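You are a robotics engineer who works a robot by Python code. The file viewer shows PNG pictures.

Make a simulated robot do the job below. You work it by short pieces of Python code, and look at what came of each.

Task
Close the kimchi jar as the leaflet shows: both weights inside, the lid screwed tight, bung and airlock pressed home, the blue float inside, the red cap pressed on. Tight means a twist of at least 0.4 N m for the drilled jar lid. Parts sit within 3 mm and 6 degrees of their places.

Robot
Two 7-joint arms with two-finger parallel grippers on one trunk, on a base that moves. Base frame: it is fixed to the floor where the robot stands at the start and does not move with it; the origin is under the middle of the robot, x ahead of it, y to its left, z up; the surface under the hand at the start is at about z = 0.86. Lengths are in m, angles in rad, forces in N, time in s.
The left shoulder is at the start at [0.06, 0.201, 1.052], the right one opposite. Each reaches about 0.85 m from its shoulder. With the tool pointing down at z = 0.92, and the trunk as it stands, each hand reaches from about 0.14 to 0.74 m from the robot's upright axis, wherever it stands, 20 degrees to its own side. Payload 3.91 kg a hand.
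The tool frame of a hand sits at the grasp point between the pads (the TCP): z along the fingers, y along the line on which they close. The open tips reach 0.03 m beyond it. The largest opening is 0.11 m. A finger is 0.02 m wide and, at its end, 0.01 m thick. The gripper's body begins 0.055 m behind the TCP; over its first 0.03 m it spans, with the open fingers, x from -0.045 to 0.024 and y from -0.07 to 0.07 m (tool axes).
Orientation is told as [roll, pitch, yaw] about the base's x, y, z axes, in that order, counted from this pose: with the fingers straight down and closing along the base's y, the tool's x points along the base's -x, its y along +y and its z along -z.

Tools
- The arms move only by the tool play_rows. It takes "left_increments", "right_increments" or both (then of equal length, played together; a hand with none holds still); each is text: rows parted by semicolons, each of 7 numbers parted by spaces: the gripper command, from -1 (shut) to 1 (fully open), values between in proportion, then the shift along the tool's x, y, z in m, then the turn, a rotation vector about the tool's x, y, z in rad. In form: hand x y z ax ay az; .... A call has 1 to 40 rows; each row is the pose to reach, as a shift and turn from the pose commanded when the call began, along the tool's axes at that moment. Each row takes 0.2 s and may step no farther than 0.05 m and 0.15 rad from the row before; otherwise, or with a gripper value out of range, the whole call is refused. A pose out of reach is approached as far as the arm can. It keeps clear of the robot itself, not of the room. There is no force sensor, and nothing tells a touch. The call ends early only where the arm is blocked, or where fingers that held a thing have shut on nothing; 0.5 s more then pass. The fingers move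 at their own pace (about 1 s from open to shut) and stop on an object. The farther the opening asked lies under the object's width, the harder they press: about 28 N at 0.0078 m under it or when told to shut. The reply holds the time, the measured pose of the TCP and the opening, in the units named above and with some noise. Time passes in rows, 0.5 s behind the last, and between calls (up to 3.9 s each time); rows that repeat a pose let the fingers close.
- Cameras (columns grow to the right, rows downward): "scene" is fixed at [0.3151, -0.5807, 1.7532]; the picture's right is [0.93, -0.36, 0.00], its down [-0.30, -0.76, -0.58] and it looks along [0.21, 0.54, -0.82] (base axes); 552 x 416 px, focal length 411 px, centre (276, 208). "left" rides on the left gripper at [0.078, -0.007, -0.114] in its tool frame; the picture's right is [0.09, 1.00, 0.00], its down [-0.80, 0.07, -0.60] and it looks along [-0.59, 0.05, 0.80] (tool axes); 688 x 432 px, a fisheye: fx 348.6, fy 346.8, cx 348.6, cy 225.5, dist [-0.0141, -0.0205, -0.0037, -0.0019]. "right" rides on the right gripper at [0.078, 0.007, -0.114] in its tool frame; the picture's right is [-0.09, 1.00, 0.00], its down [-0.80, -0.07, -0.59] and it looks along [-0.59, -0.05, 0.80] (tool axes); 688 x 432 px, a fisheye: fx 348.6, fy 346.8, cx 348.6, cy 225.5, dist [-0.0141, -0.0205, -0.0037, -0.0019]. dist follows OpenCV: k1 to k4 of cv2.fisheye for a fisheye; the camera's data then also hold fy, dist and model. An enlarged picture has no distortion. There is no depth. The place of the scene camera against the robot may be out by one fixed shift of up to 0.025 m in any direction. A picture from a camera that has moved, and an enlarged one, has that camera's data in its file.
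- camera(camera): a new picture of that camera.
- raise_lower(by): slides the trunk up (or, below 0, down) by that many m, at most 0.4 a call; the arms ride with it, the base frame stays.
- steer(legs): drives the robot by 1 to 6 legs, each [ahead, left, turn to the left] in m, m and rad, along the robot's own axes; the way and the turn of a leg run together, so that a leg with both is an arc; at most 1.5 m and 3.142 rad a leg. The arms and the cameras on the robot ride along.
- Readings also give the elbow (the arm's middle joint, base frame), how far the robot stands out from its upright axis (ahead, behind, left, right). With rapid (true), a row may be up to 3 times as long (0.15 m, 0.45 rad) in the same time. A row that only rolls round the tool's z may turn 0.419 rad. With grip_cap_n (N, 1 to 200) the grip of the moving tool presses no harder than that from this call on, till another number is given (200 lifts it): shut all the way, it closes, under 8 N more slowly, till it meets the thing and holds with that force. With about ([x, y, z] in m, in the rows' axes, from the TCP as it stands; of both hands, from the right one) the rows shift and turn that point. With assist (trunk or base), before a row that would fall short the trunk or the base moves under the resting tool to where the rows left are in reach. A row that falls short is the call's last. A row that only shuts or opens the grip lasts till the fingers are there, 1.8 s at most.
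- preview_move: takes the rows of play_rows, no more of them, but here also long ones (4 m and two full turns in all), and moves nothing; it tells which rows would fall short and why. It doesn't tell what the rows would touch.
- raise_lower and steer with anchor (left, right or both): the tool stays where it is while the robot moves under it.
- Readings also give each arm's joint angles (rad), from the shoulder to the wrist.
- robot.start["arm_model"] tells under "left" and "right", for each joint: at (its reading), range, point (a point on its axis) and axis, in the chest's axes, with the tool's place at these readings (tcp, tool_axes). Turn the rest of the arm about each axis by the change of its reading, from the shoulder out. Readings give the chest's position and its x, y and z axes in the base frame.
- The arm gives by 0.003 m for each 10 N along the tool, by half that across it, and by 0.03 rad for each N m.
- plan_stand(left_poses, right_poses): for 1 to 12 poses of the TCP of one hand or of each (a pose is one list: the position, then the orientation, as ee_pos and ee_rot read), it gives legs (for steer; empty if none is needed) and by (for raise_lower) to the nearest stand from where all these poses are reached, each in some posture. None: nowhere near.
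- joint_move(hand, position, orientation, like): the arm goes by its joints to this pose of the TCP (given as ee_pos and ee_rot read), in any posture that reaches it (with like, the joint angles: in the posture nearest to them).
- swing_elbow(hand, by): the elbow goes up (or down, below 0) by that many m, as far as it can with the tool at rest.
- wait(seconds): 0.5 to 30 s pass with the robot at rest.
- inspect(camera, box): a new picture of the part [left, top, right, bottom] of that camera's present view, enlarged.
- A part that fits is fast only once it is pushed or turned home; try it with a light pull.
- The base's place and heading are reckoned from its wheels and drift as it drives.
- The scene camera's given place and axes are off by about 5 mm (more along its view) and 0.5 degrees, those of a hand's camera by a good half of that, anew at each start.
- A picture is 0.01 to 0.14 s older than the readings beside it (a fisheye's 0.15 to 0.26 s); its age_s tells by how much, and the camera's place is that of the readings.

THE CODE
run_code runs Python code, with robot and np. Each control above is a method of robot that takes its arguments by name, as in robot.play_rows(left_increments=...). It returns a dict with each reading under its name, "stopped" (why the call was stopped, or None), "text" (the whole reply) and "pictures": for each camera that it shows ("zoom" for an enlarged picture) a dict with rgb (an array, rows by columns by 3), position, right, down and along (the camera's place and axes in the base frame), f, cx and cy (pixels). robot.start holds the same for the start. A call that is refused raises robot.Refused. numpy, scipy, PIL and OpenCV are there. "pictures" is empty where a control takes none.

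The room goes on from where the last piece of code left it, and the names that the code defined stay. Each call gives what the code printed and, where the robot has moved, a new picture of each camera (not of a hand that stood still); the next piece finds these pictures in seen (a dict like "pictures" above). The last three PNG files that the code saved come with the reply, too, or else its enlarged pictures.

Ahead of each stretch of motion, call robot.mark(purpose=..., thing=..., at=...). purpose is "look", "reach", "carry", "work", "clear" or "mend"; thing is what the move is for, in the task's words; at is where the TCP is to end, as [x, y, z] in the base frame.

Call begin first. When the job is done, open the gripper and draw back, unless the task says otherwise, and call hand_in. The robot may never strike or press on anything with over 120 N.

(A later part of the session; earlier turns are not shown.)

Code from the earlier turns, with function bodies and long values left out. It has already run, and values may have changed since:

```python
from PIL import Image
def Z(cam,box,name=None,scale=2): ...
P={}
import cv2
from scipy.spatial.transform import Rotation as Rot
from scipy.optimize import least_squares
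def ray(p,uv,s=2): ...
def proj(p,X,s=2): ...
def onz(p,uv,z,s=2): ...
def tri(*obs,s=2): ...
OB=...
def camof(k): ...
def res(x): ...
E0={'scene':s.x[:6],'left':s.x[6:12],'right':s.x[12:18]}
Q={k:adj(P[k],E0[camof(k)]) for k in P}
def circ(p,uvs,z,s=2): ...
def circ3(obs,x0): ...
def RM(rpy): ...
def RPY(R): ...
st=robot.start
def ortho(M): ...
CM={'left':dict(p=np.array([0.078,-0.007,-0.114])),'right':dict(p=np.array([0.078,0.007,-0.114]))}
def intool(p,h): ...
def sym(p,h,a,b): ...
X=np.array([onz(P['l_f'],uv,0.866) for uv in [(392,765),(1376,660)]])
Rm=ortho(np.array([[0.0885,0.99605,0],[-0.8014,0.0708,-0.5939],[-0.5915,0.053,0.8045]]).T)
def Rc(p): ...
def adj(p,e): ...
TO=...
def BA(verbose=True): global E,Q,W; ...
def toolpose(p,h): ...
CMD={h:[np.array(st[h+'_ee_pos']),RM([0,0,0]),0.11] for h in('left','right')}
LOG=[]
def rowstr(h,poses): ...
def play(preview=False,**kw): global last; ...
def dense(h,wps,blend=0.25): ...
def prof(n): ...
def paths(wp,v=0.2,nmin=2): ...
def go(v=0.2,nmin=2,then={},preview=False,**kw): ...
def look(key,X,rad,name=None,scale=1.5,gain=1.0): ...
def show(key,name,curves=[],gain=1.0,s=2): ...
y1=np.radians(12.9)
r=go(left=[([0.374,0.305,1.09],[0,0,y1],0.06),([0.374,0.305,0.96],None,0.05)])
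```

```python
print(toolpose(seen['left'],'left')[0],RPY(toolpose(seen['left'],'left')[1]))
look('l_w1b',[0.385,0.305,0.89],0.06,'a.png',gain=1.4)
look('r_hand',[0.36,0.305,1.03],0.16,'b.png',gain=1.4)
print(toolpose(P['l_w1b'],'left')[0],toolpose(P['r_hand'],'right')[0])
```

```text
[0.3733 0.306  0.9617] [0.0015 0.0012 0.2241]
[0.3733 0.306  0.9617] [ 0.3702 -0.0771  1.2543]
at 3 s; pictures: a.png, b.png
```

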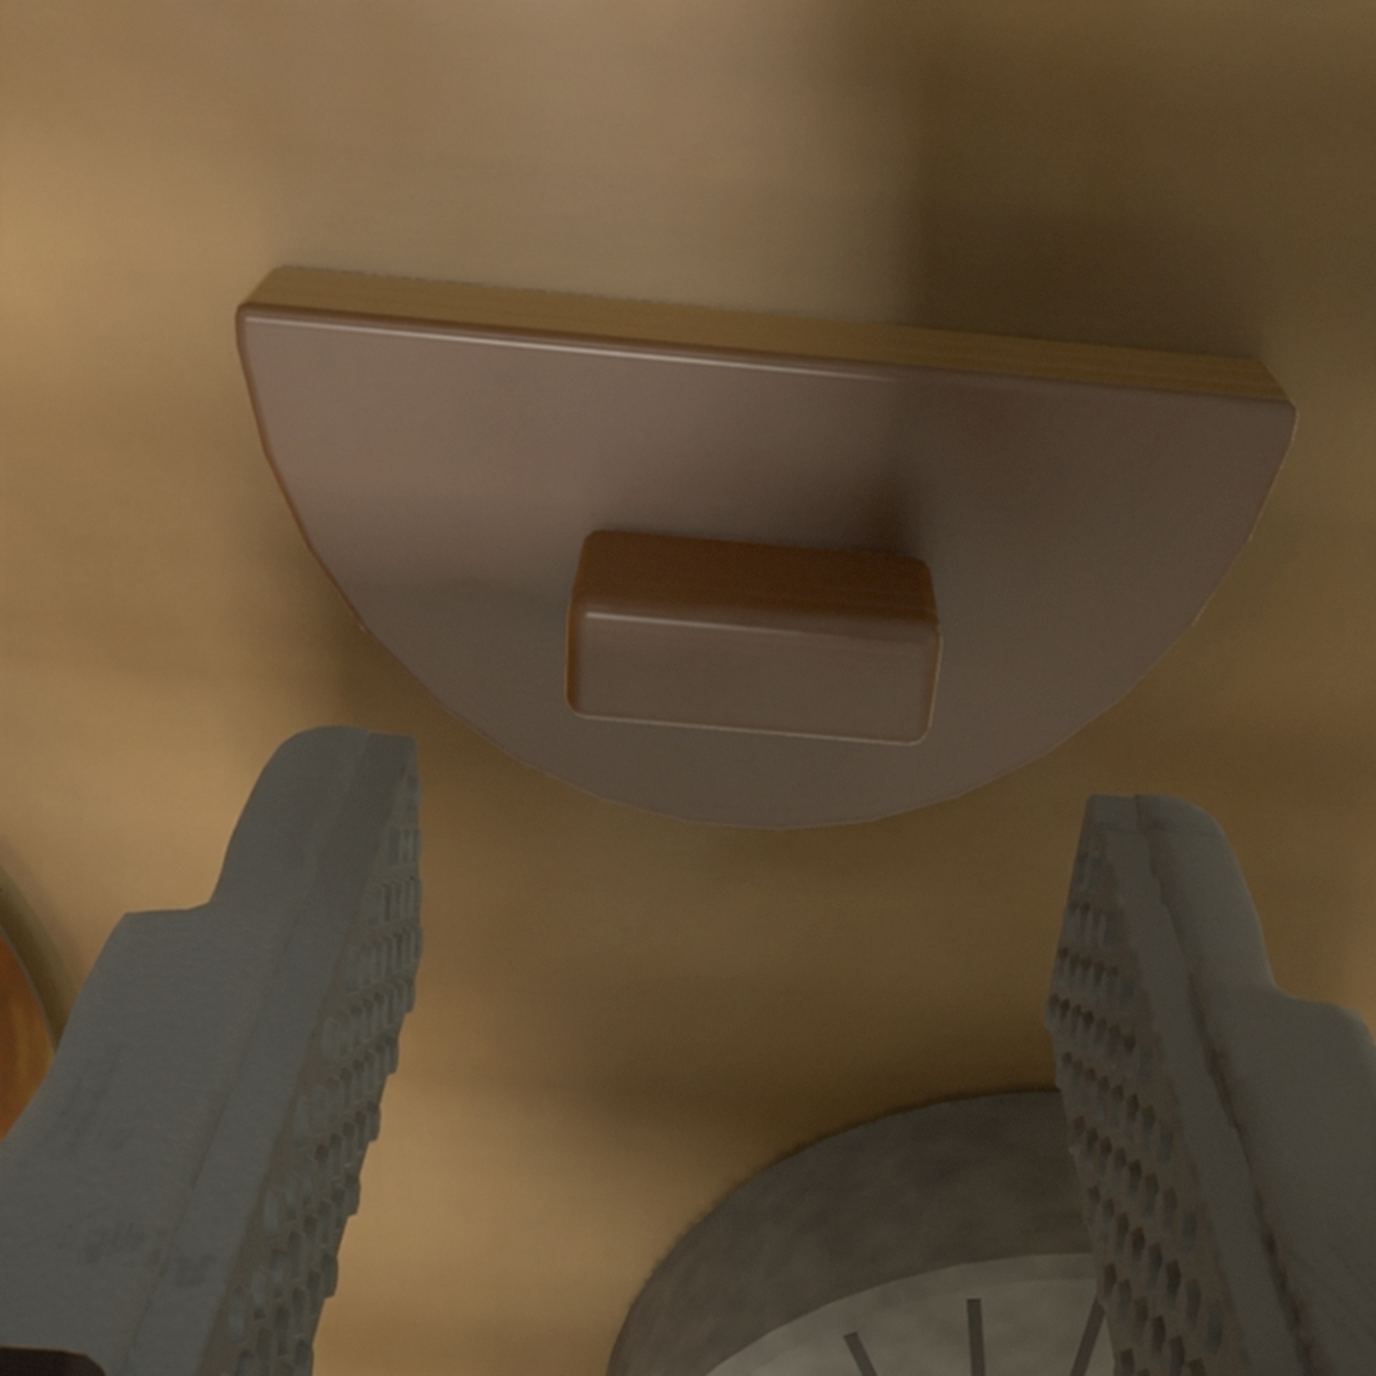

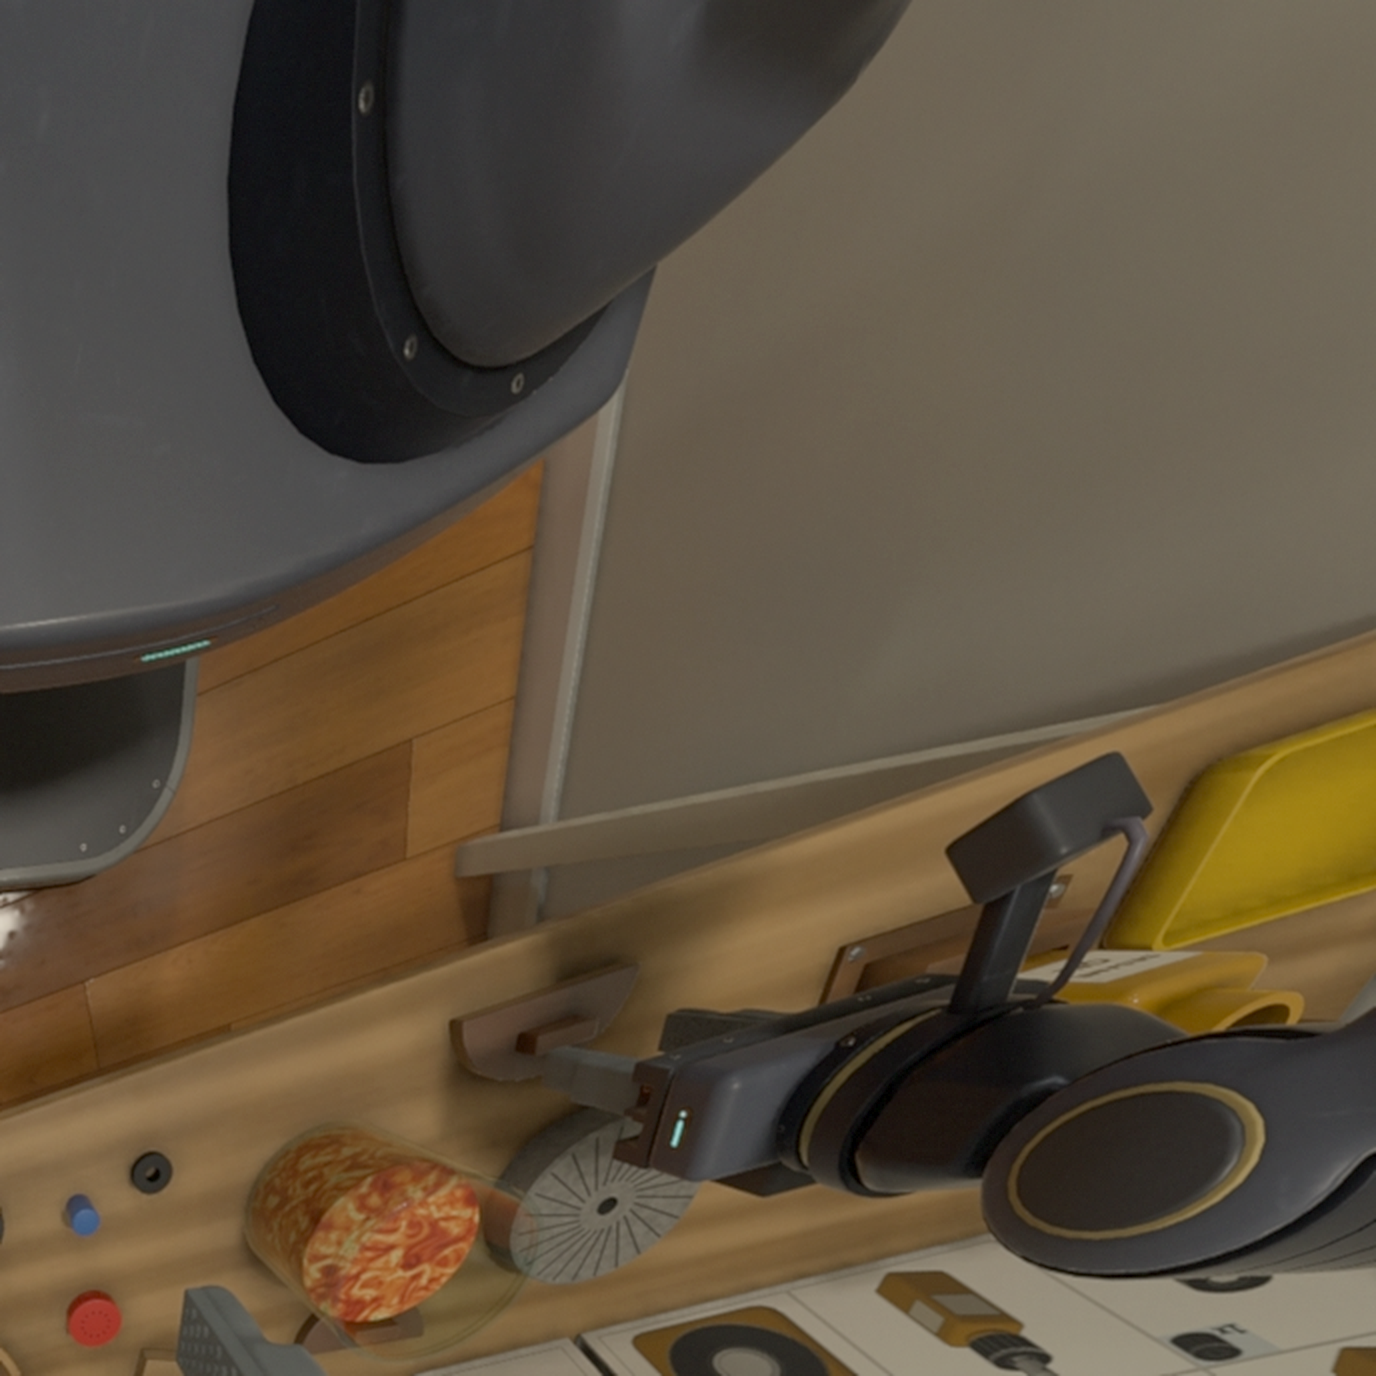

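```python
OB['w1c'].append(('l_w1b',(239,308)));OB['w1d'].append(('l_w1b',(1296,402)))
OB['w1h'].append(('l_w1b',(572,713)));OB['w1h2'].append(('l_w1b',(938,625)))
look('l_bb',[0.45,0.04,0.88],0.05);show('l_bb','a.png',s=1)
BA()
q=Q['l_w1b']
X=np.array([onz(q,uv,W['w1h'][2]) for uv in[(574,604),(938,628),(930,744),(570,714)]]);print(X,X.mean(0))
X=np.array([onz(q,uv,W['w1c'][2]) for uv in[(239,308),(1296,402),(585,530),(930,558)]]);print(X,X[:2].mean(0),X[2:].mean(0),np.linalg.norm(X[1]-X[0]),np.linalg.norm(X[3]-X[2]),np.degrees(np.arctan2(-(X[1]-X[0])[0],(X[1]-X[0])[1])))
qt=adj(intool(P['l_w1b'],'left'),E['left'])
for uv,y in [((414,738),-.0245),((1089,797),.0245),((420,980),-.0245),((1046,1025),.0245)]:
    o,d=ray(qt,uv);print(o+d*(y-o[1])/d[1],onz(qt,uv,0.028))
```

```text
23.44457780168822 
 [[ 0.0135 -0.0087 -0.0144  0.0062 -0.0023 -0.0046]
 [ 0.0024  0.0016  0.0048  0.0023 -0.0004 -0.0041]
 [-0.0002  0.0001  0.      0.0072 -0.001   0.0027]] 
sd [[0.0042 0.0045 0.0041 0.004  0.0038 0.0026]
 [0.0002 0.0013 0.0018 0.0013 0.0013 0.0012]
 [0.0003 0.0013 0.0018 0.0017 0.0014 0.0011]] 
 [ 0.0094  0.0272  0.0219  0.0457 -0.0647  0.0221  0.025  -0.0649] [0.0001 0.0023]
  res left 3 [ 0.4687 -0.2318  0.3857]
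  res right 3 [-0.5789 -0.0253 -0.346 ]
bung [0.4392 0.0646 0.8743] [0.0007 0.0005 0.0025]
float [0.4628 0.0143 0.8923] [0.0008 0.0005 0.0025]
pin [0.6248 0.0967 0.9307] [0.0011 0.0006 0.0025]
cap [0.554  0.0276 0.8766] [0.001  0.0006 0.0026]
w1c [0.362  0.2524 0.8735] [0.0005 0.0003 0.0024]
w1d [0.34   0.3499 0.872 ] [0.0005 0.0007 0.0029]
w1h [0.382  0.2914 0.8944] [0.0006 0.0003 0.0025]
w1h2 [0.3641 0.3209 0.8929] [0.0006 0.0004 0.0026]
w2a [0.5912 0.3006 0.874 ] [0.0012 0.0009 0.0028]
w2b [0.6024 0.2028 0.8736] [0.0012 0.0007 0.0028]
w2h [0.5777 0.2664 0.8943] [0.0011 0.0008 0.0027]
green [0.5131 0.1643 0.9578] [0.0009 0.0005 0.0026]
blk [0.5907 0.0724 0.8786] [0.0011 0.0006 0.0026]
lid [ 0.5751 -0.383   0.8773] [0.0015 0.0015 0.003 ]
stone [0.4837 0.3805 0.895 ] [0.0011 0.0013 0.0031]
[[0.3718 0.2888 0.8944]
 [0.3637 0.3209 0.8944]
 [0.3746 0.3242 0.8944]
 [0.3822 0.2911 0.8944]] [0.3731 0.3063 0.8944]
[[0.3622 0.2523 0.8735]
 [0.3394 0.3496 0.8735]
 [0.3724 0.2883 0.8735]
 [0.3644 0.3218 0.8735]] [0.3508 0.301  0.8735] [0.3684 0.305  0.8735] 0.09991405566437615 0.03440656492517823 13.234622544002312
[ 0.0115 -0.0245  0.023 ] [ 0.0091 -0.0253  0.028 ]
[0.0103 0.0245 0.0253] [0.009  0.0251 0.028 ]
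[-0.0094 -0.0245  0.0243] [-0.0116 -0.0251  0.028 ]
[-0.0089  0.0245  0.0242] [-0.0112  0.0253  0.028 ]
at 3 s; pictures: a.png
```

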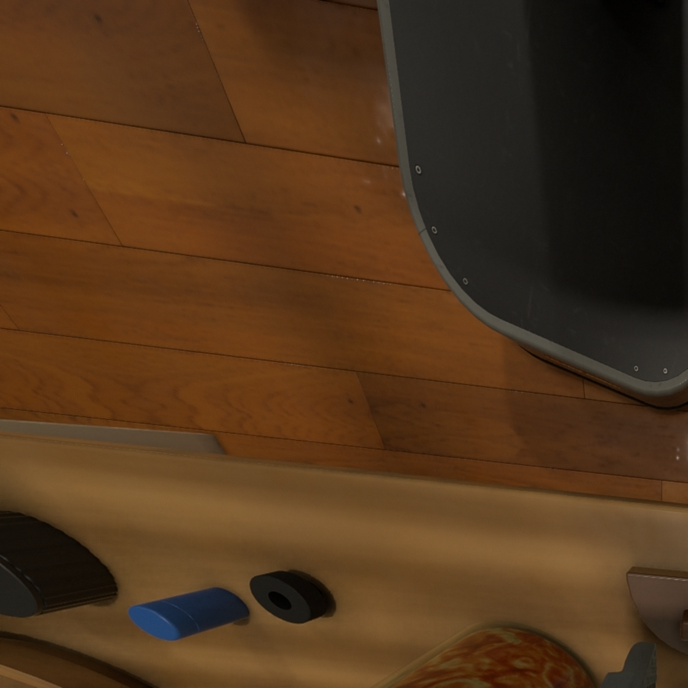

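```python
def jarfit():
    print('rim',circ3([(Q['l_jar'],[(240,850),(1109,850),(675,1264),(400,1165),(950,1165)]),(Q['r_jar'],[(450,1195),(600,1150),(700,1065),(757,920),(350,1170)])],[.5,.2,1,.055])[0])
    print('kimchi',circ3([(Q['l_jar'],[(322,720),(1038,740),(680,1072),(450,990),(910,995),(680,375)]),(Q['r_jar'],[(619,880),(360,1107),(520,1045),(590,965)]),(Q['s_jar'],[(470,196),(666,335),(470,487)])],[.5,.2,1,.055]))
    print('inner',circ(Q['l_jar'],[(270,870),(1078,880),(680,487),(680,1231)],1.008))
    print('base',circ(Q['l_jar'],[(690,191),(500,255),(880,255),(430,325),(955,330)],0.86),circ(Q['s_jar'],[(510,733),(705,580),(650,688),(380,703)],0.86))
jarfit()
y1=np.radians(13.2)
robot.mark(purpose='reach',thing='first weight',at=[0.3735,0.3063,0.908])
r=go(v=0.1,left=[([0.3735,0.3060,0.908],[0,0,y1],0.046)],then={'left':0})
```

```text
rim [0.4726 0.1946 1.0084 0.0555]
kimchi (array([0.4728, 0.1948, 0.9578, 0.052 ]), array([-0.3618, -0.3269,  0.1471,  0.152 ,  0.2401, -0.1644,  0.3448,  0.3041, -0.025 , -0.1432, -0.018 , -0.6742,  0.5253]))
inner (array([0.4721, 0.1947, 0.0516]), np.float64(0.000462873640951017))
base (array([0.4734, 0.1955, 0.0563]), np.float64(0.00011057127912381115)) (array([0.4744, 0.193 , 0.0537]), np.float64(0.0008199238115914748))
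left rows 6 cmd [0.3735 0.306  0.908 ] [0.     0.     0.2304] err mm [-1.2 -0.2 -1.2] rot [-0.0026  0.0025  0.0006] w 0.0333 q [0.038, 0.328, -0.239, 2.063, -0.401, 0.709, 0.272]
t 5.5 stopped None
at 6 s; pictures: scene, left
```

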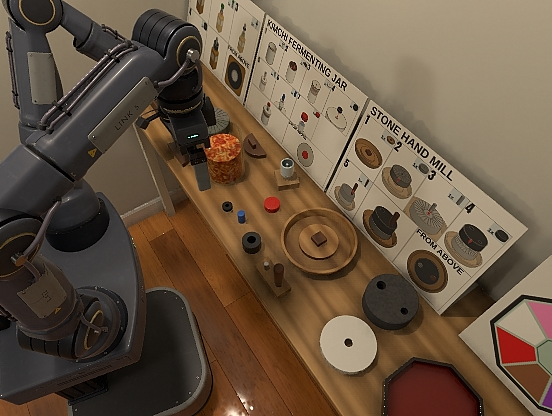

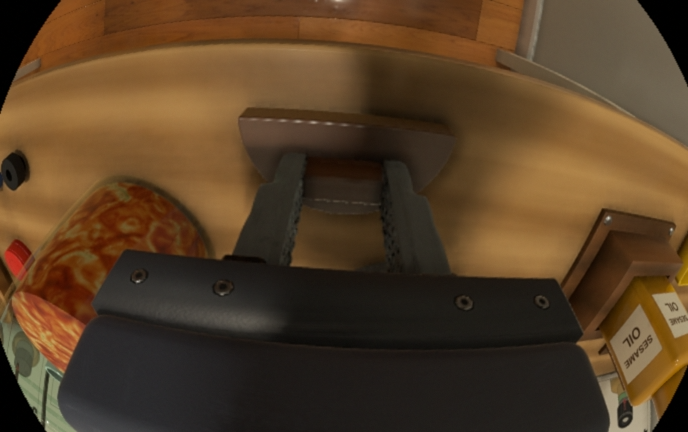

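```python
look('l_w1c',[0.37,0.305,0.88],0.06);print(toolpose(P['l_w1c'],'left')[0])
J=np.array([0.4727,0.1947])
u1=np.array([np.cos(y1),np.sin(y1)])
t=J+0.0235*u1
robot.mark(purpose='carry',thing='first weight',at=[*t,1.066])
r=go(left=[([0.3735,0.306,1.095],None,0),([*t,1.095],None,0),([*t,1.066],None,0)])
look('l_w1d',[*J,1.008],0.065,'a.png',gain=1.4);print(toolpose(P['l_w1d'],'left')[0])
look('r_w1d',[*J,1.008],0.07,'b.png',gain=1.4)
```

```text
[0.3737 0.3066 0.9079]
left rows 12 cmd [0.4956 0.2001 1.066 ] [0.     0.     0.2304] err mm [-122.9791  104.9338  -37.8   ] rot [ 0.0026 -0.0025  0.0036] w 0.0 q [-0.065, 0.086, -0.182, 1.918, -0.374, 1.122, 0.278]
t 6.8 stopped stopped in row 5 (left hand): the held thing left the tool; the commanded pose is now the measured one
clock: 6.8
left_ee_pos: [0.3726, 0.305, 1.0282]
left_ee_rot: [0.002, -0.003, 0.234]
left_gripper_width: 0.0
left_joint angles: [-0.065, 0.086, -0.182, 1.918, -0.374, 1.122, 0.278]
left_elbow: [0.0864, 0.3151, 1.3674]
right_ee_pos: [0.3697, -0.0769, 1.2531]
right_ee_rot: [0.0, 0.0, 0.001]
right_gripper_width: 0.1101
right_joint angles: [-1.004, 0.284, -0.424, 1.26, -0.18, 1.813, 0.557]
right_elbow: [0.1112, -0.2359, 1.3826]
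left joints allow a turn about the tool's z of: [3.316, -2.618]
trunk travel left (down, up): [-0.496, 0.094]
robot x, y, heading: [0.0014, -0.0018, 0.003]
stands out: [0.421, 0.287, 0.377, 0.312]
chest position: [0.0015, 0.0008, 1.0517]
chest axes: [[1.0, 0.0, -0.0013], [0.0, 1.0, -0.0005], [0.0013, 0.0005, 1.0]]
stopped in row 5 (left hand): the held thing left the tool; the commanded pose is now the measured one
Traceback (most recent call last):
  File "code15", line 6, in <module>
    r=go(left=[([0.3735,0.306,1.095],None,0),([*t,1.095],None,0),([*t,1.066],None,0)])
  File "code11", line 56, in go
    return play(preview=preview,**ps,**kw)
  File "code11", line 27, in play
    if r['stopped']: print(r['text']);raise RuntimeError('stopped')
                                      ^^^^^^^^^^^^^^^^^^^^^^^^^^^^^
RuntimeError: stopped
at 7 s; pictures: scene, left, 030_zoom.png
```

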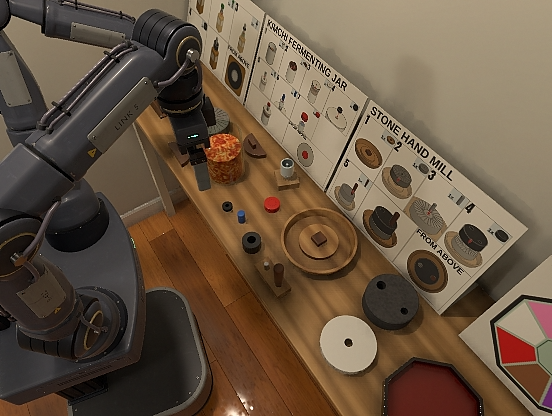

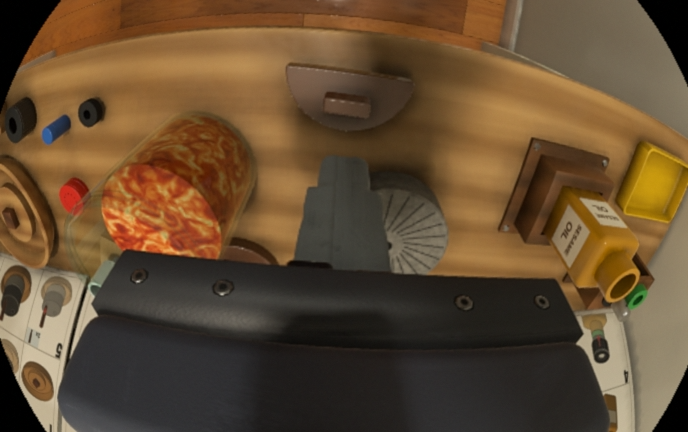

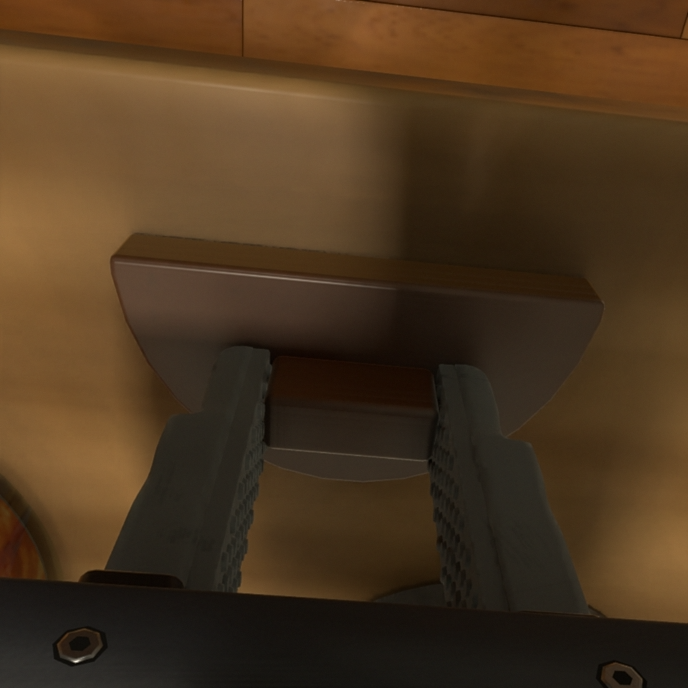

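```python
def sync(h): CMD[h]=[np.array(last[h+'_ee_pos']),RM(last[h+'_ee_rot']),CMD[h][2]]
sync('left')
look('l_w1e',[0.37,0.305,0.88],0.06)
show('l_w1e','a.png',[np.array([W[k] for k in('w1c','w1d','w1h','w1h2')])],gain=1.4,s=1.5)
print(toolpose(P['l_w1e'],'left')[0])
im=Image.fromarray((255*(P['l_w1c']['rgb']/255.)**0.6).astype(np.uint8)).crop((180,300,540,520)).resize((1080,660),Image.LANCZOS);im.save('b.png')
look('r_w1e',[0.373,0.306,0.885],0.02);show('r_w1e','c.png',gain=1.7,s=1.5)
```

```text
[0.3728 0.3057 1.0291]
at 7 s; pictures: a.png, b.png, c.png
```

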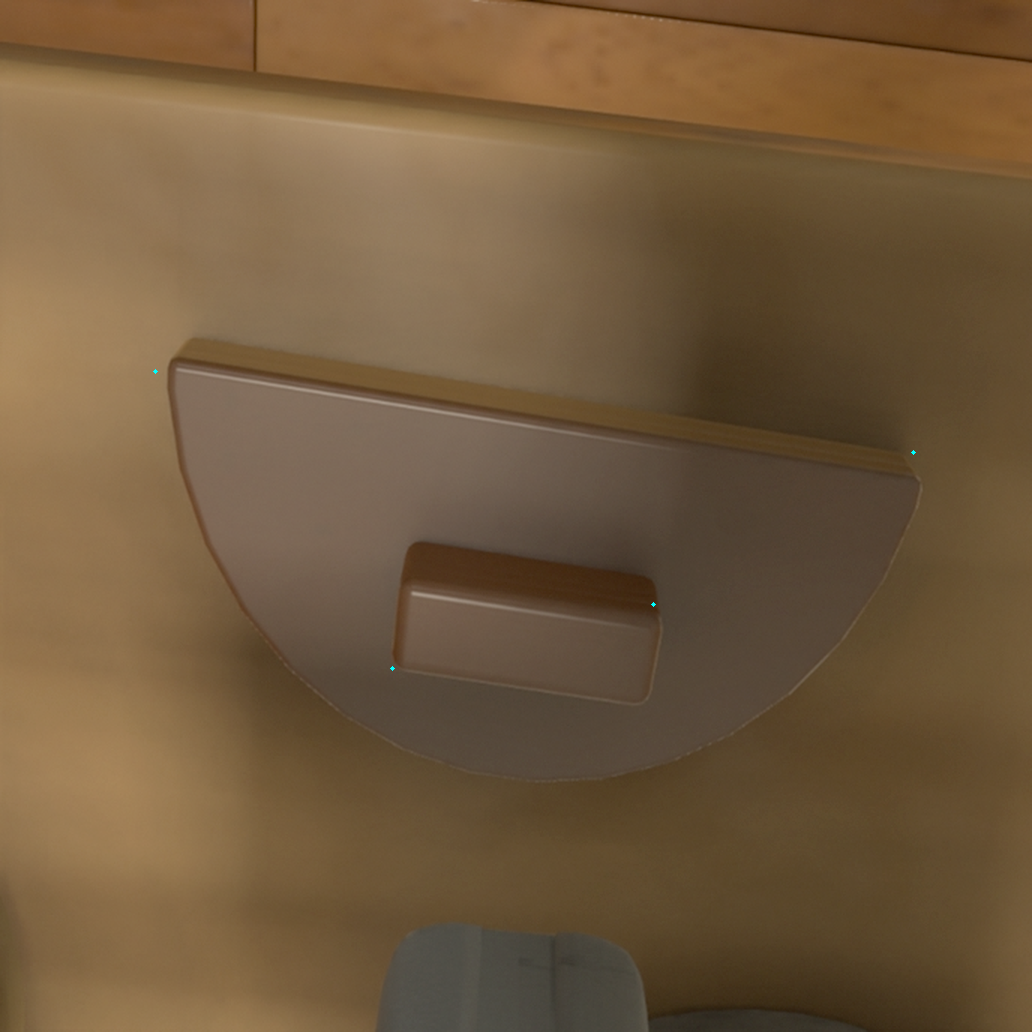

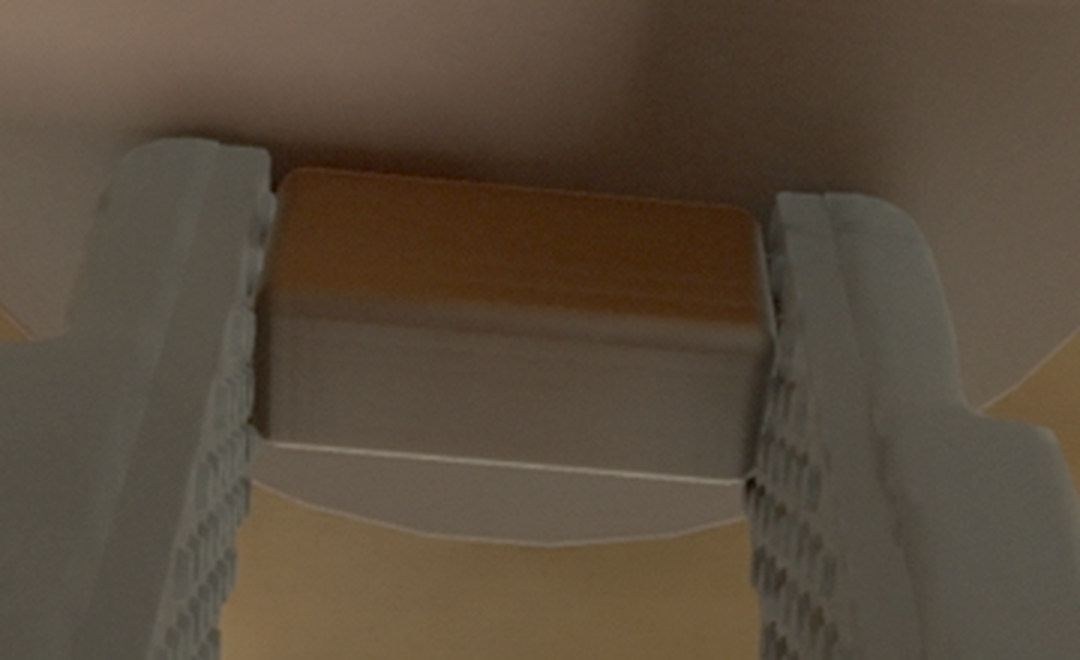

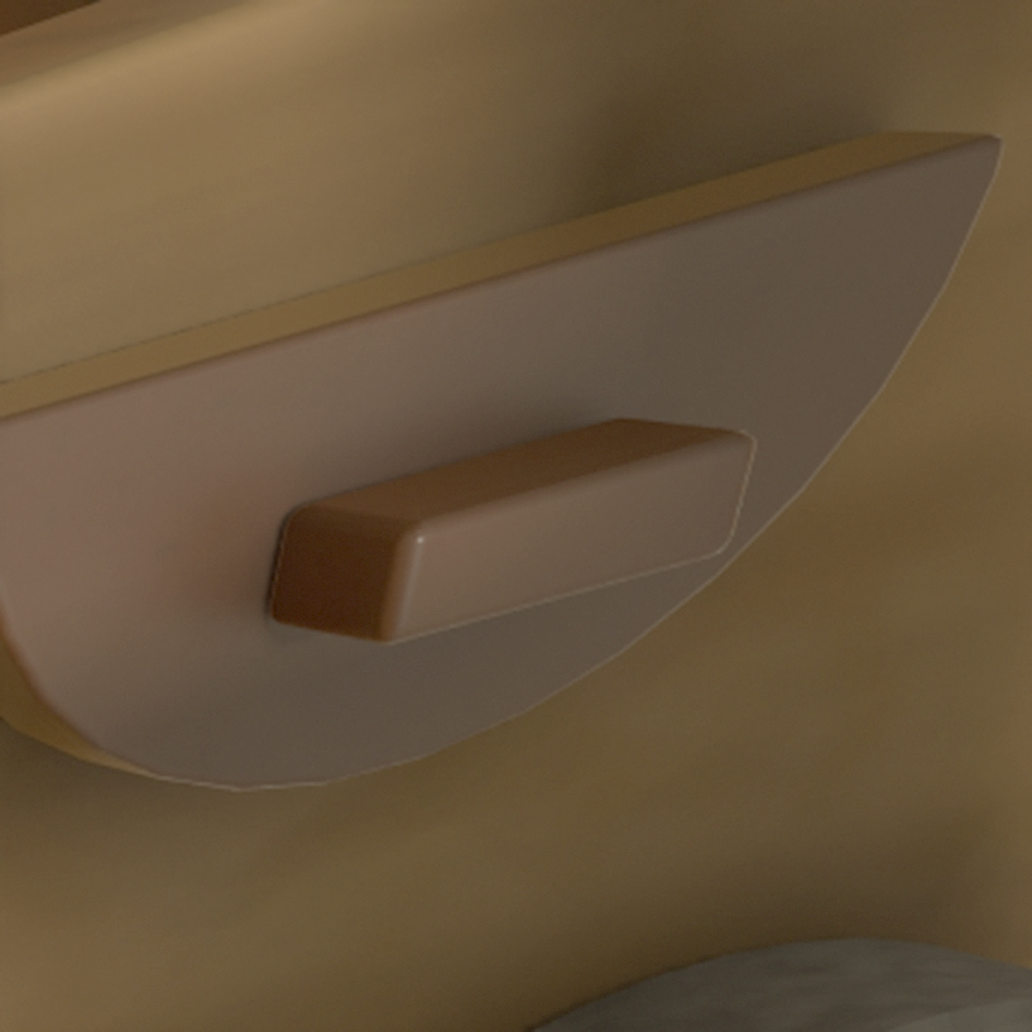

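```python
q=Q['l_w1e']
X=np.array([onz(q,uv,0.8735,1.5) for uv in[(171,360),(922,481)]]);a1=np.arctan2(-(X[1]-X[0])[0],(X[1]-X[0])[1]);print(X,np.degrees(a1))
H=np.array([onz(q,uv,0.894,1.5) for uv in[(403,582),(662,622),(650,706),(393,668)]]).mean(0);print(H)
robot.mark(purpose='mend',thing='first weight',at=[H[0],H[1],0.945])
r=go(left=[([H[0],H[1],0.945],[0,0,a1-np.pi/2],0.035)])
look('l_w1f',[H[0],H[1],0.89],0.055,'a.png',gain=1.4);print(toolpose(P['l_w1f'],'left')[0])
```

```text
[[0.36   0.2542 0.8735]
 [0.3426 0.3521 0.8735]] 10.079179242455073
[0.3737 0.3072 0.894 ]
left rows 16 cmd [0.3737 0.3072 0.945 ] [ 0.      0.     -1.3949] err mm [-1.4451 -0.5928  0.4   ] rot [ 0.001   0.0002 -0.0031] w 0.0328 q [0.134, 0.234, -0.077, 2.033, -0.442, 0.848, -1.316]
t 10.4 stopped None
[0.3732 0.3073 0.9446]
at 10 s; pictures: scene, left, a.png
```

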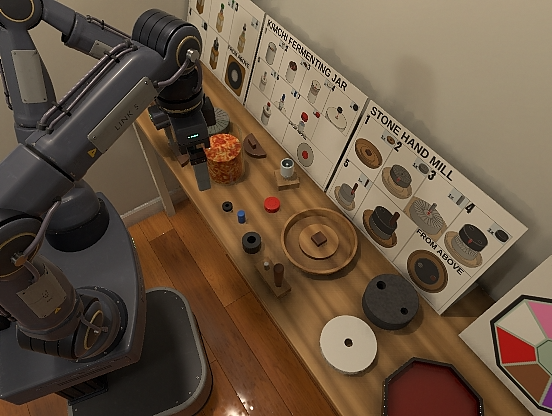

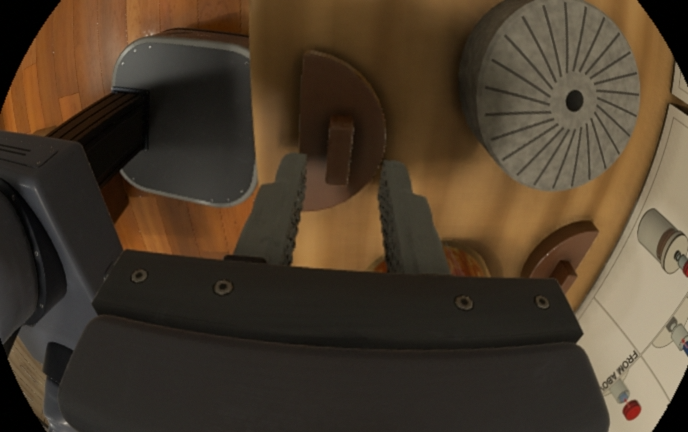

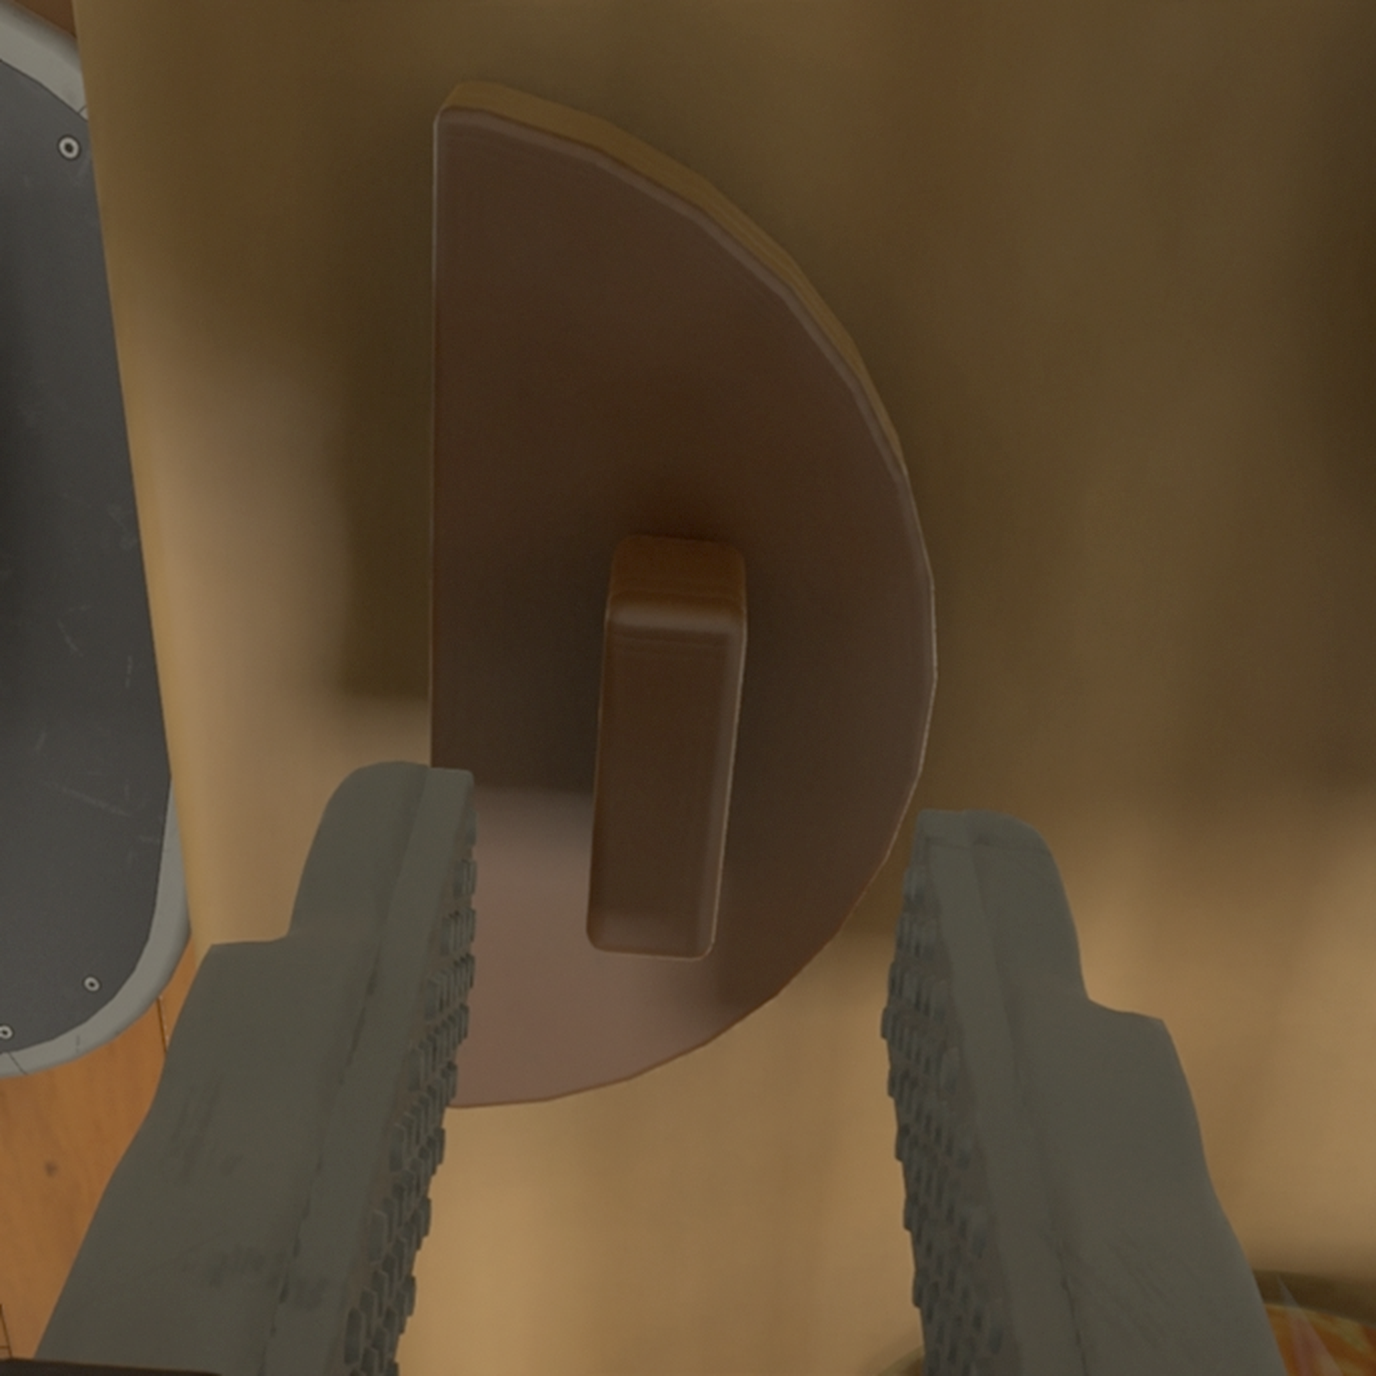

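```python
k=2/1.5
OB['w1d_']=[('l_w1e',(922*k,481*k)),('l_w1f',(437,112)),('r_w1e',(1000*k,138*k))]
OB['w1hA']=[('l_w1e',(393*k,668*k)),('l_w1f',(711,959)),('r_w1e',(388*k,642*k))]
OB['w1hB']=[('l_w1e',(662*k,622*k)),('l_w1f',(607,598)),('r_w1e',(757*k,434*k))]
look('l_st',W['stone'],0.02)
def darkblob(key,X,thr=0.5):
    g=cv2.GaussianBlur(P[key]['rgb'].astype(np.float32).mean(2),(0,0),1.5);u,v=proj(Q[key],X,1)[0].astype(int)
    lo=g[v,u];hi=np.median(g);n,lab=cv2.connectedComponents((g<lo+thr*(hi-lo)).astype(np.uint8))
    c=max(cv2.findContours((lab==lab[v,u]).astype(np.uint8),cv2.RETR_EXTERNAL,cv2.CHAIN_APPROX_NONE)[0],key=len)
    e=cv2.fitEllipse(c);print(e,(u,v));return (2*e[0][0]+1,2*e[0][1]+1)
OB['stone'].append(('l_st',darkblob('l_st',W['stone'])))
BA()
q=Q['l_w1f']
X=np.array([onz(q,uv,W['w1hA'][2]) for uv in[(607,598),(747,606),(711,959),(586,948)]]);print(X,X.mean(0))
```

```text
((272.7881774902344, 399.0420837402344), (111.05036926269531, 178.6648712158203), 47.206783294677734) (np.int64(291), np.int64(385))
47.88324264057245 
 [[ 0.014  -0.0079 -0.0121  0.0077 -0.0051 -0.0019]
 [ 0.0026  0.002   0.0043  0.0056  0.0002 -0.0031]
 [-0.0008  0.0008 -0.0001  0.0115  0.0016  0.0054]] 
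sd [[0.0042 0.0045 0.0039 0.0039 0.0037 0.0025]
 [0.0002 0.0013 0.0018 0.001  0.0012 0.0012]
 [0.0002 0.0013 0.0018 0.0014 0.001  0.001 ]] 
 [ 0.0094  0.0272  0.0252  0.043  -0.068   0.0254  0.0235 -0.0682] [0.0001 0.0023]
  res w2h s_jar [-0.053   0.5186  0.4919]
  res w1d_ r_w1e [0.6868 0.2901 0.3145]
  res w1hB l_w1e [-0.8568  0.0216 -0.218 ]
  res left 1 [-0.2854 -0.6117  0.1306]
  res left 3 [ 0.2787 -0.7408  0.4886]
  res right 3 [-0.4996 -0.0724 -0.2789]
bung [0.4372 0.0656 0.876 ] [0.0005 0.0004 0.0025]
float [0.4609 0.0153 0.8937] [0.0006 0.0004 0.0024]
pin [0.6226 0.0974 0.9316] [0.0008 0.0005 0.0025]
cap [0.5517 0.0286 0.8778] [0.0007 0.0005 0.0025]
w1c [0.3605 0.253  0.8761] [0.0003 0.0003 0.0024]
w1d [0.3384 0.3488 0.877 ] [0.0003 0.0006 0.0026]
w1h [0.3803 0.2915 0.8973] [0.0004 0.0003 0.0024]
w1h2 [0.3624 0.3206 0.8965] [0.0004 0.0004 0.0025]
w2a [0.5887 0.3006 0.8762] [0.0008 0.0008 0.0027]
w2b [0.6    0.2033 0.8751] [0.0009 0.0006 0.0027]
w2h [0.5754 0.2666 0.8962] [0.0008 0.0007 0.0026]
green [0.5113 0.1649 0.9591] [0.0007 0.0005 0.0025]
blk [0.5884 0.0732 0.8798] [0.0008 0.0005 0.0025]
lid [ 0.5725 -0.3807  0.877 ] [0.0013 0.0012 0.003 ]
stone [0.4813 0.3796 0.8984] [0.0005 0.0003 0.0023]
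w1d_ [0.3408 0.351  0.878 ] [0.0002 0.0002 0.0023]
w1hA [0.3798 0.2918 0.8966] [0.0002 0.0002 0.0023]
w1hB [0.363  0.3224 0.897 ] [0.0002 0.0002 0.0023]
[[0.3624 0.3225 0.8966]
 [0.3737 0.3248 0.8966]
 [0.3795 0.2919 0.8966]
 [0.3681 0.29   0.8966]] [0.3709 0.3073 0.8966]
at 10 s; pictures: 042_zoom.png
```

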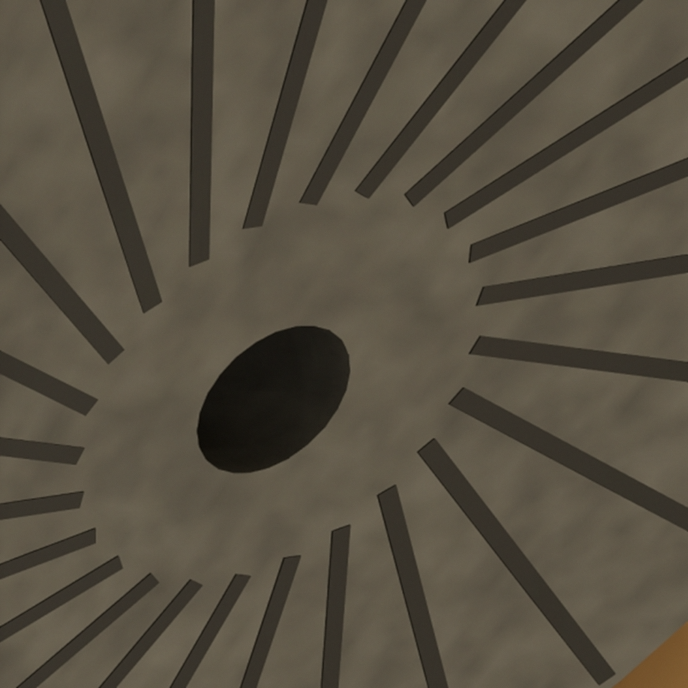

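```python
def posekey(k): return (k[0],)+tuple(np.round(P[k]['position']*500).astype(int)) if k[0]!='s' else ('s',)
def adjp(q,e,c):
    q=dict(q);R=Rot.from_rotvec(e[3:]).as_matrix();q['position']=q['position']+e[:3]
    for a in('right','down','along'):q[a]=R@q[a]
    return q
def BA(verbose=True):
    global E,W,Q,PE
    names=list(OB);pks=sorted({pk for k in names for pk,_ in OB[k]})
    groups=[];gi={}
    for pk in pks:
        for i,g in enumerate(groups):
            if g[0]==pk[0] and np.linalg.norm(P[g]['position']-P[pk]['position'])<0.002: gi[pk]=i;break
        else: gi[pk]=len(groups);groups.append(pk)
    ng=len(groups);n0=26+6*ng
    X0=np.array([tri(*OB[k])[0] for k in names])
    def res(x,rep=False):
        E={'scene':x[:6],'left':x[6:12],'right':x[12:18]};t=x[18:26];G=x[26:n0].reshape(-1,6);X=x[n0:].reshape(-1,3);r=[]
        qs={pk:adjp(adj(P[pk],E[camof(pk)]),G[gi[pk]],None) for pk in pks}
        for i,k in enumerate(names):
            for pk,uv in OB[k]:
                o,d=ray(qs[pk],uv);v=X[i]-o;e=v-d*(v@d);r+=list(e/(0.0002+0.0003*np.linalg.norm(v)))
                if rep and np.linalg.norm(e)>0.0007:print('  res',k,pk,e*1000)
        T=np.array([[t[0],-.0555,t[1]],[t[0],.0555,t[1]],[-t[0],-.0555,t[1]],[-t[0],.0555,t[1]],[t[2],-t[3],t[4]],[t[2],t[3],t[4]],[t[2],-t[6],t[4]],[t[2],t[6],t[4]]])
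        for h,(pk,uvs) in TO.items():
            q=adj(intool(P[pk],h),E[h])
            for j,uv in enumerate(uvs):
                o,d=ray(q,uv);v=T[j]-o;e=v-d*(v@d);r+=list(e/(0.0003 if j<4 else 0.0002))
        r+=list(x[:3]/0.014)+list(x[3:6]/0.007)+list((G/[.001,.001,.001,.003,.003,.003]).ravel())+[t[5],t[7],(t[1]-0.029)/0.003]
        for j in(6,12): r+=list(x[j:j+3]/[0.0025,0.0025,0.004])+list(x[j+3:j+6]/0.004)
        return np.array(r)
    s=least_squares(res,np.r_[np.zeros(18),[.01,.028,.024,.05,-.06,0,.03,0],np.zeros(6*ng),X0.ravel()],x_scale=0.003)
    E={'scene':s.x[:6],'left':s.x[6:12],'right':s.x[12:18]};W=dict(zip(names,s.x[n0:].reshape(-1,3)))
    Q={k:adj(P[k],E[camof(k)]) for k in P};PE=dict(zip(groups,s.x[26:n0].reshape(-1,6)))
    for pk in pks:Q[pk]=adjp(Q[pk],PE[groups[gi[pk]]],None)
    sd=np.sqrt(np.diag(np.linalg.inv(s.jac.T@s.jac)))
    if verbose:
        print(s.cost,'\n',s.x[:18].reshape(3,6),'\n',s.x[18:26],sd[18:20]);res(s.x,True)
        for g in PE:print(g,PE[g])
        print({k:tuple(np.round(W[k],4).tolist()) for k in W})
BA()
qt=adj(intool(P['l_w1f'],'left'),E['left'])
zt=0.9446-W['w1hA'][2]
X=np.array([onz(qt,uv,zt) for uv in[(607,598),(747,606),(711,959),(586,948)]]).mean(0);print(X)
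t=CMD['left'][0]+CMD['left'][1]@X;t[2]=0.9065;print(t)
assert np.linalg.norm(X[:2])<0.004
robot.mark(purpose='mend',thing='first weight',at=list(t))
r=go(v=0.08,left=[(t,None,0.028)],then={'left':0})
```

```text
21.650745922382097 
 [[ 0.0104 -0.0096 -0.0109  0.0059 -0.0013 -0.0046]
 [ 0.0027  0.0011  0.0044  0.0033 -0.0024 -0.0034]
 [-0.0002 -0.0009 -0.0006  0.0021 -0.0012  0.004 ]] 
 [ 0.0095  0.0281  0.0228  0.0457 -0.0649  0.      0.0251 -0.    ] [0.0001 0.0018]
l_f [-0.0001 -0.      0.0009 -0.     -0.0002  0.002 ]
l_st [ 0.0006 -0.0002  0.0008 -0.0003 -0.0005 -0.0003]
l_w1b [ 0.0006 -0.0002 -0.0006 -0.     -0.0003 -0.0024]
l_w1e [-0.0005 -0.     -0.0008 -0.0009  0.0012  0.0005]
r_jar [-0.0005  0.0004 -0.0004  0.001   0.003   0.0014]
s_jar [ 0.0001 -0.      0.0001  0.0009 -0.0007  0.0008]
{'bung': (0.4376, 0.0648, 0.8775), 'float': (0.4611, 0.0148, 0.8955), 'pin': (0.6222, 0.0969, 0.9337), 'cap': (0.5518, 0.0281, 0.8799), 'w1c': (0.3609, 0.2521, 0.8757), 'w1d': (0.339, 0.348, 0.876), 'w1h': (0.3806, 0.2906, 0.8967), 'w1h2': (0.3628, 0.3196, 0.896), 'w2a': (0.5887, 0.2996, 0.8774), 'w2b': (0.5999, 0.2024, 0.8769), 'w2h': (0.5753, 0.2657, 0.8974), 'green': (0.5112, 0.1642, 0.9605), 'blk': (0.5883, 0.0726, 0.8819), 'lid': (0.573, -0.38, 0.8798), 'stone': (0.4819, 0.3793, 0.8978), 'w1d_': (0.3407, 0.3505, 0.8758), 'w1hA': (0.3797, 0.2909, 0.8955), 'w1hB': (0.363, 0.3217, 0.8953)}
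[ 0.0003 -0.0027  0.0491]
[0.3711 0.307  0.9065]
left rows 5 cmd [0.3711 0.307  0.9065] [ 0.      0.     -1.3949] err mm [-0.152  -0.1188 -0.4   ] rot [ 0.0009  0.0063 -0.0011] w 0.0117 q [0.162, 0.323, -0.101, 2.068, -0.476, 0.721, -1.297]
t 12.3 stopped None
at 12 s; pictures: scene, left
```

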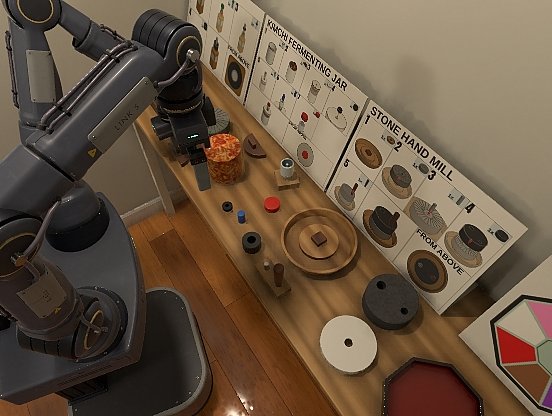

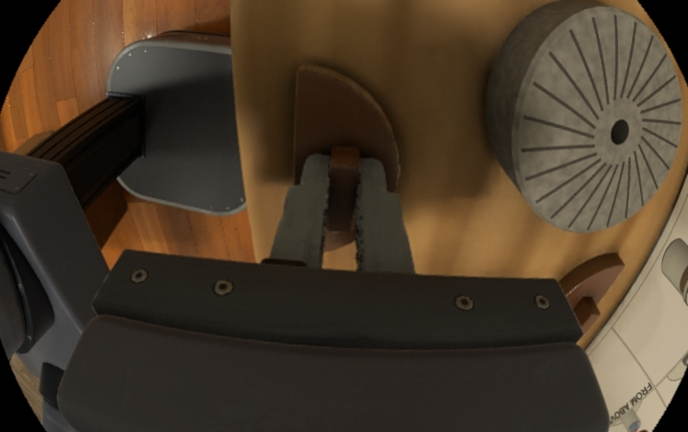

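```python
g0=Z('left',[250,50,450,260])
robot.mark(purpose='carry',thing='first weight',at=[0.3711,0.307,0.927])
r=go(v=0.04,left=[([0.3711,0.307,0.927],None,0)])
g1=Z('left',[250,50,450,260])
Image.fromarray((255*(np.hstack([g0['rgb'],g1['rgb']])/255.)**0.7).astype(np.uint8)).save('a.png')
```

```text
left rows 4 cmd [0.3711 0.307  0.927 ] [ 0.      0.     -1.3949] err mm [-1.2  0.3  0.6] rot [ 0.0013  0.0043 -0.0011] w 0.0116 q [0.15, 0.271, -0.087, 2.054, -0.456, 0.791, -1.309]
t 13.4 stopped None
at 13 s; pictures: scene, left, a.png
```

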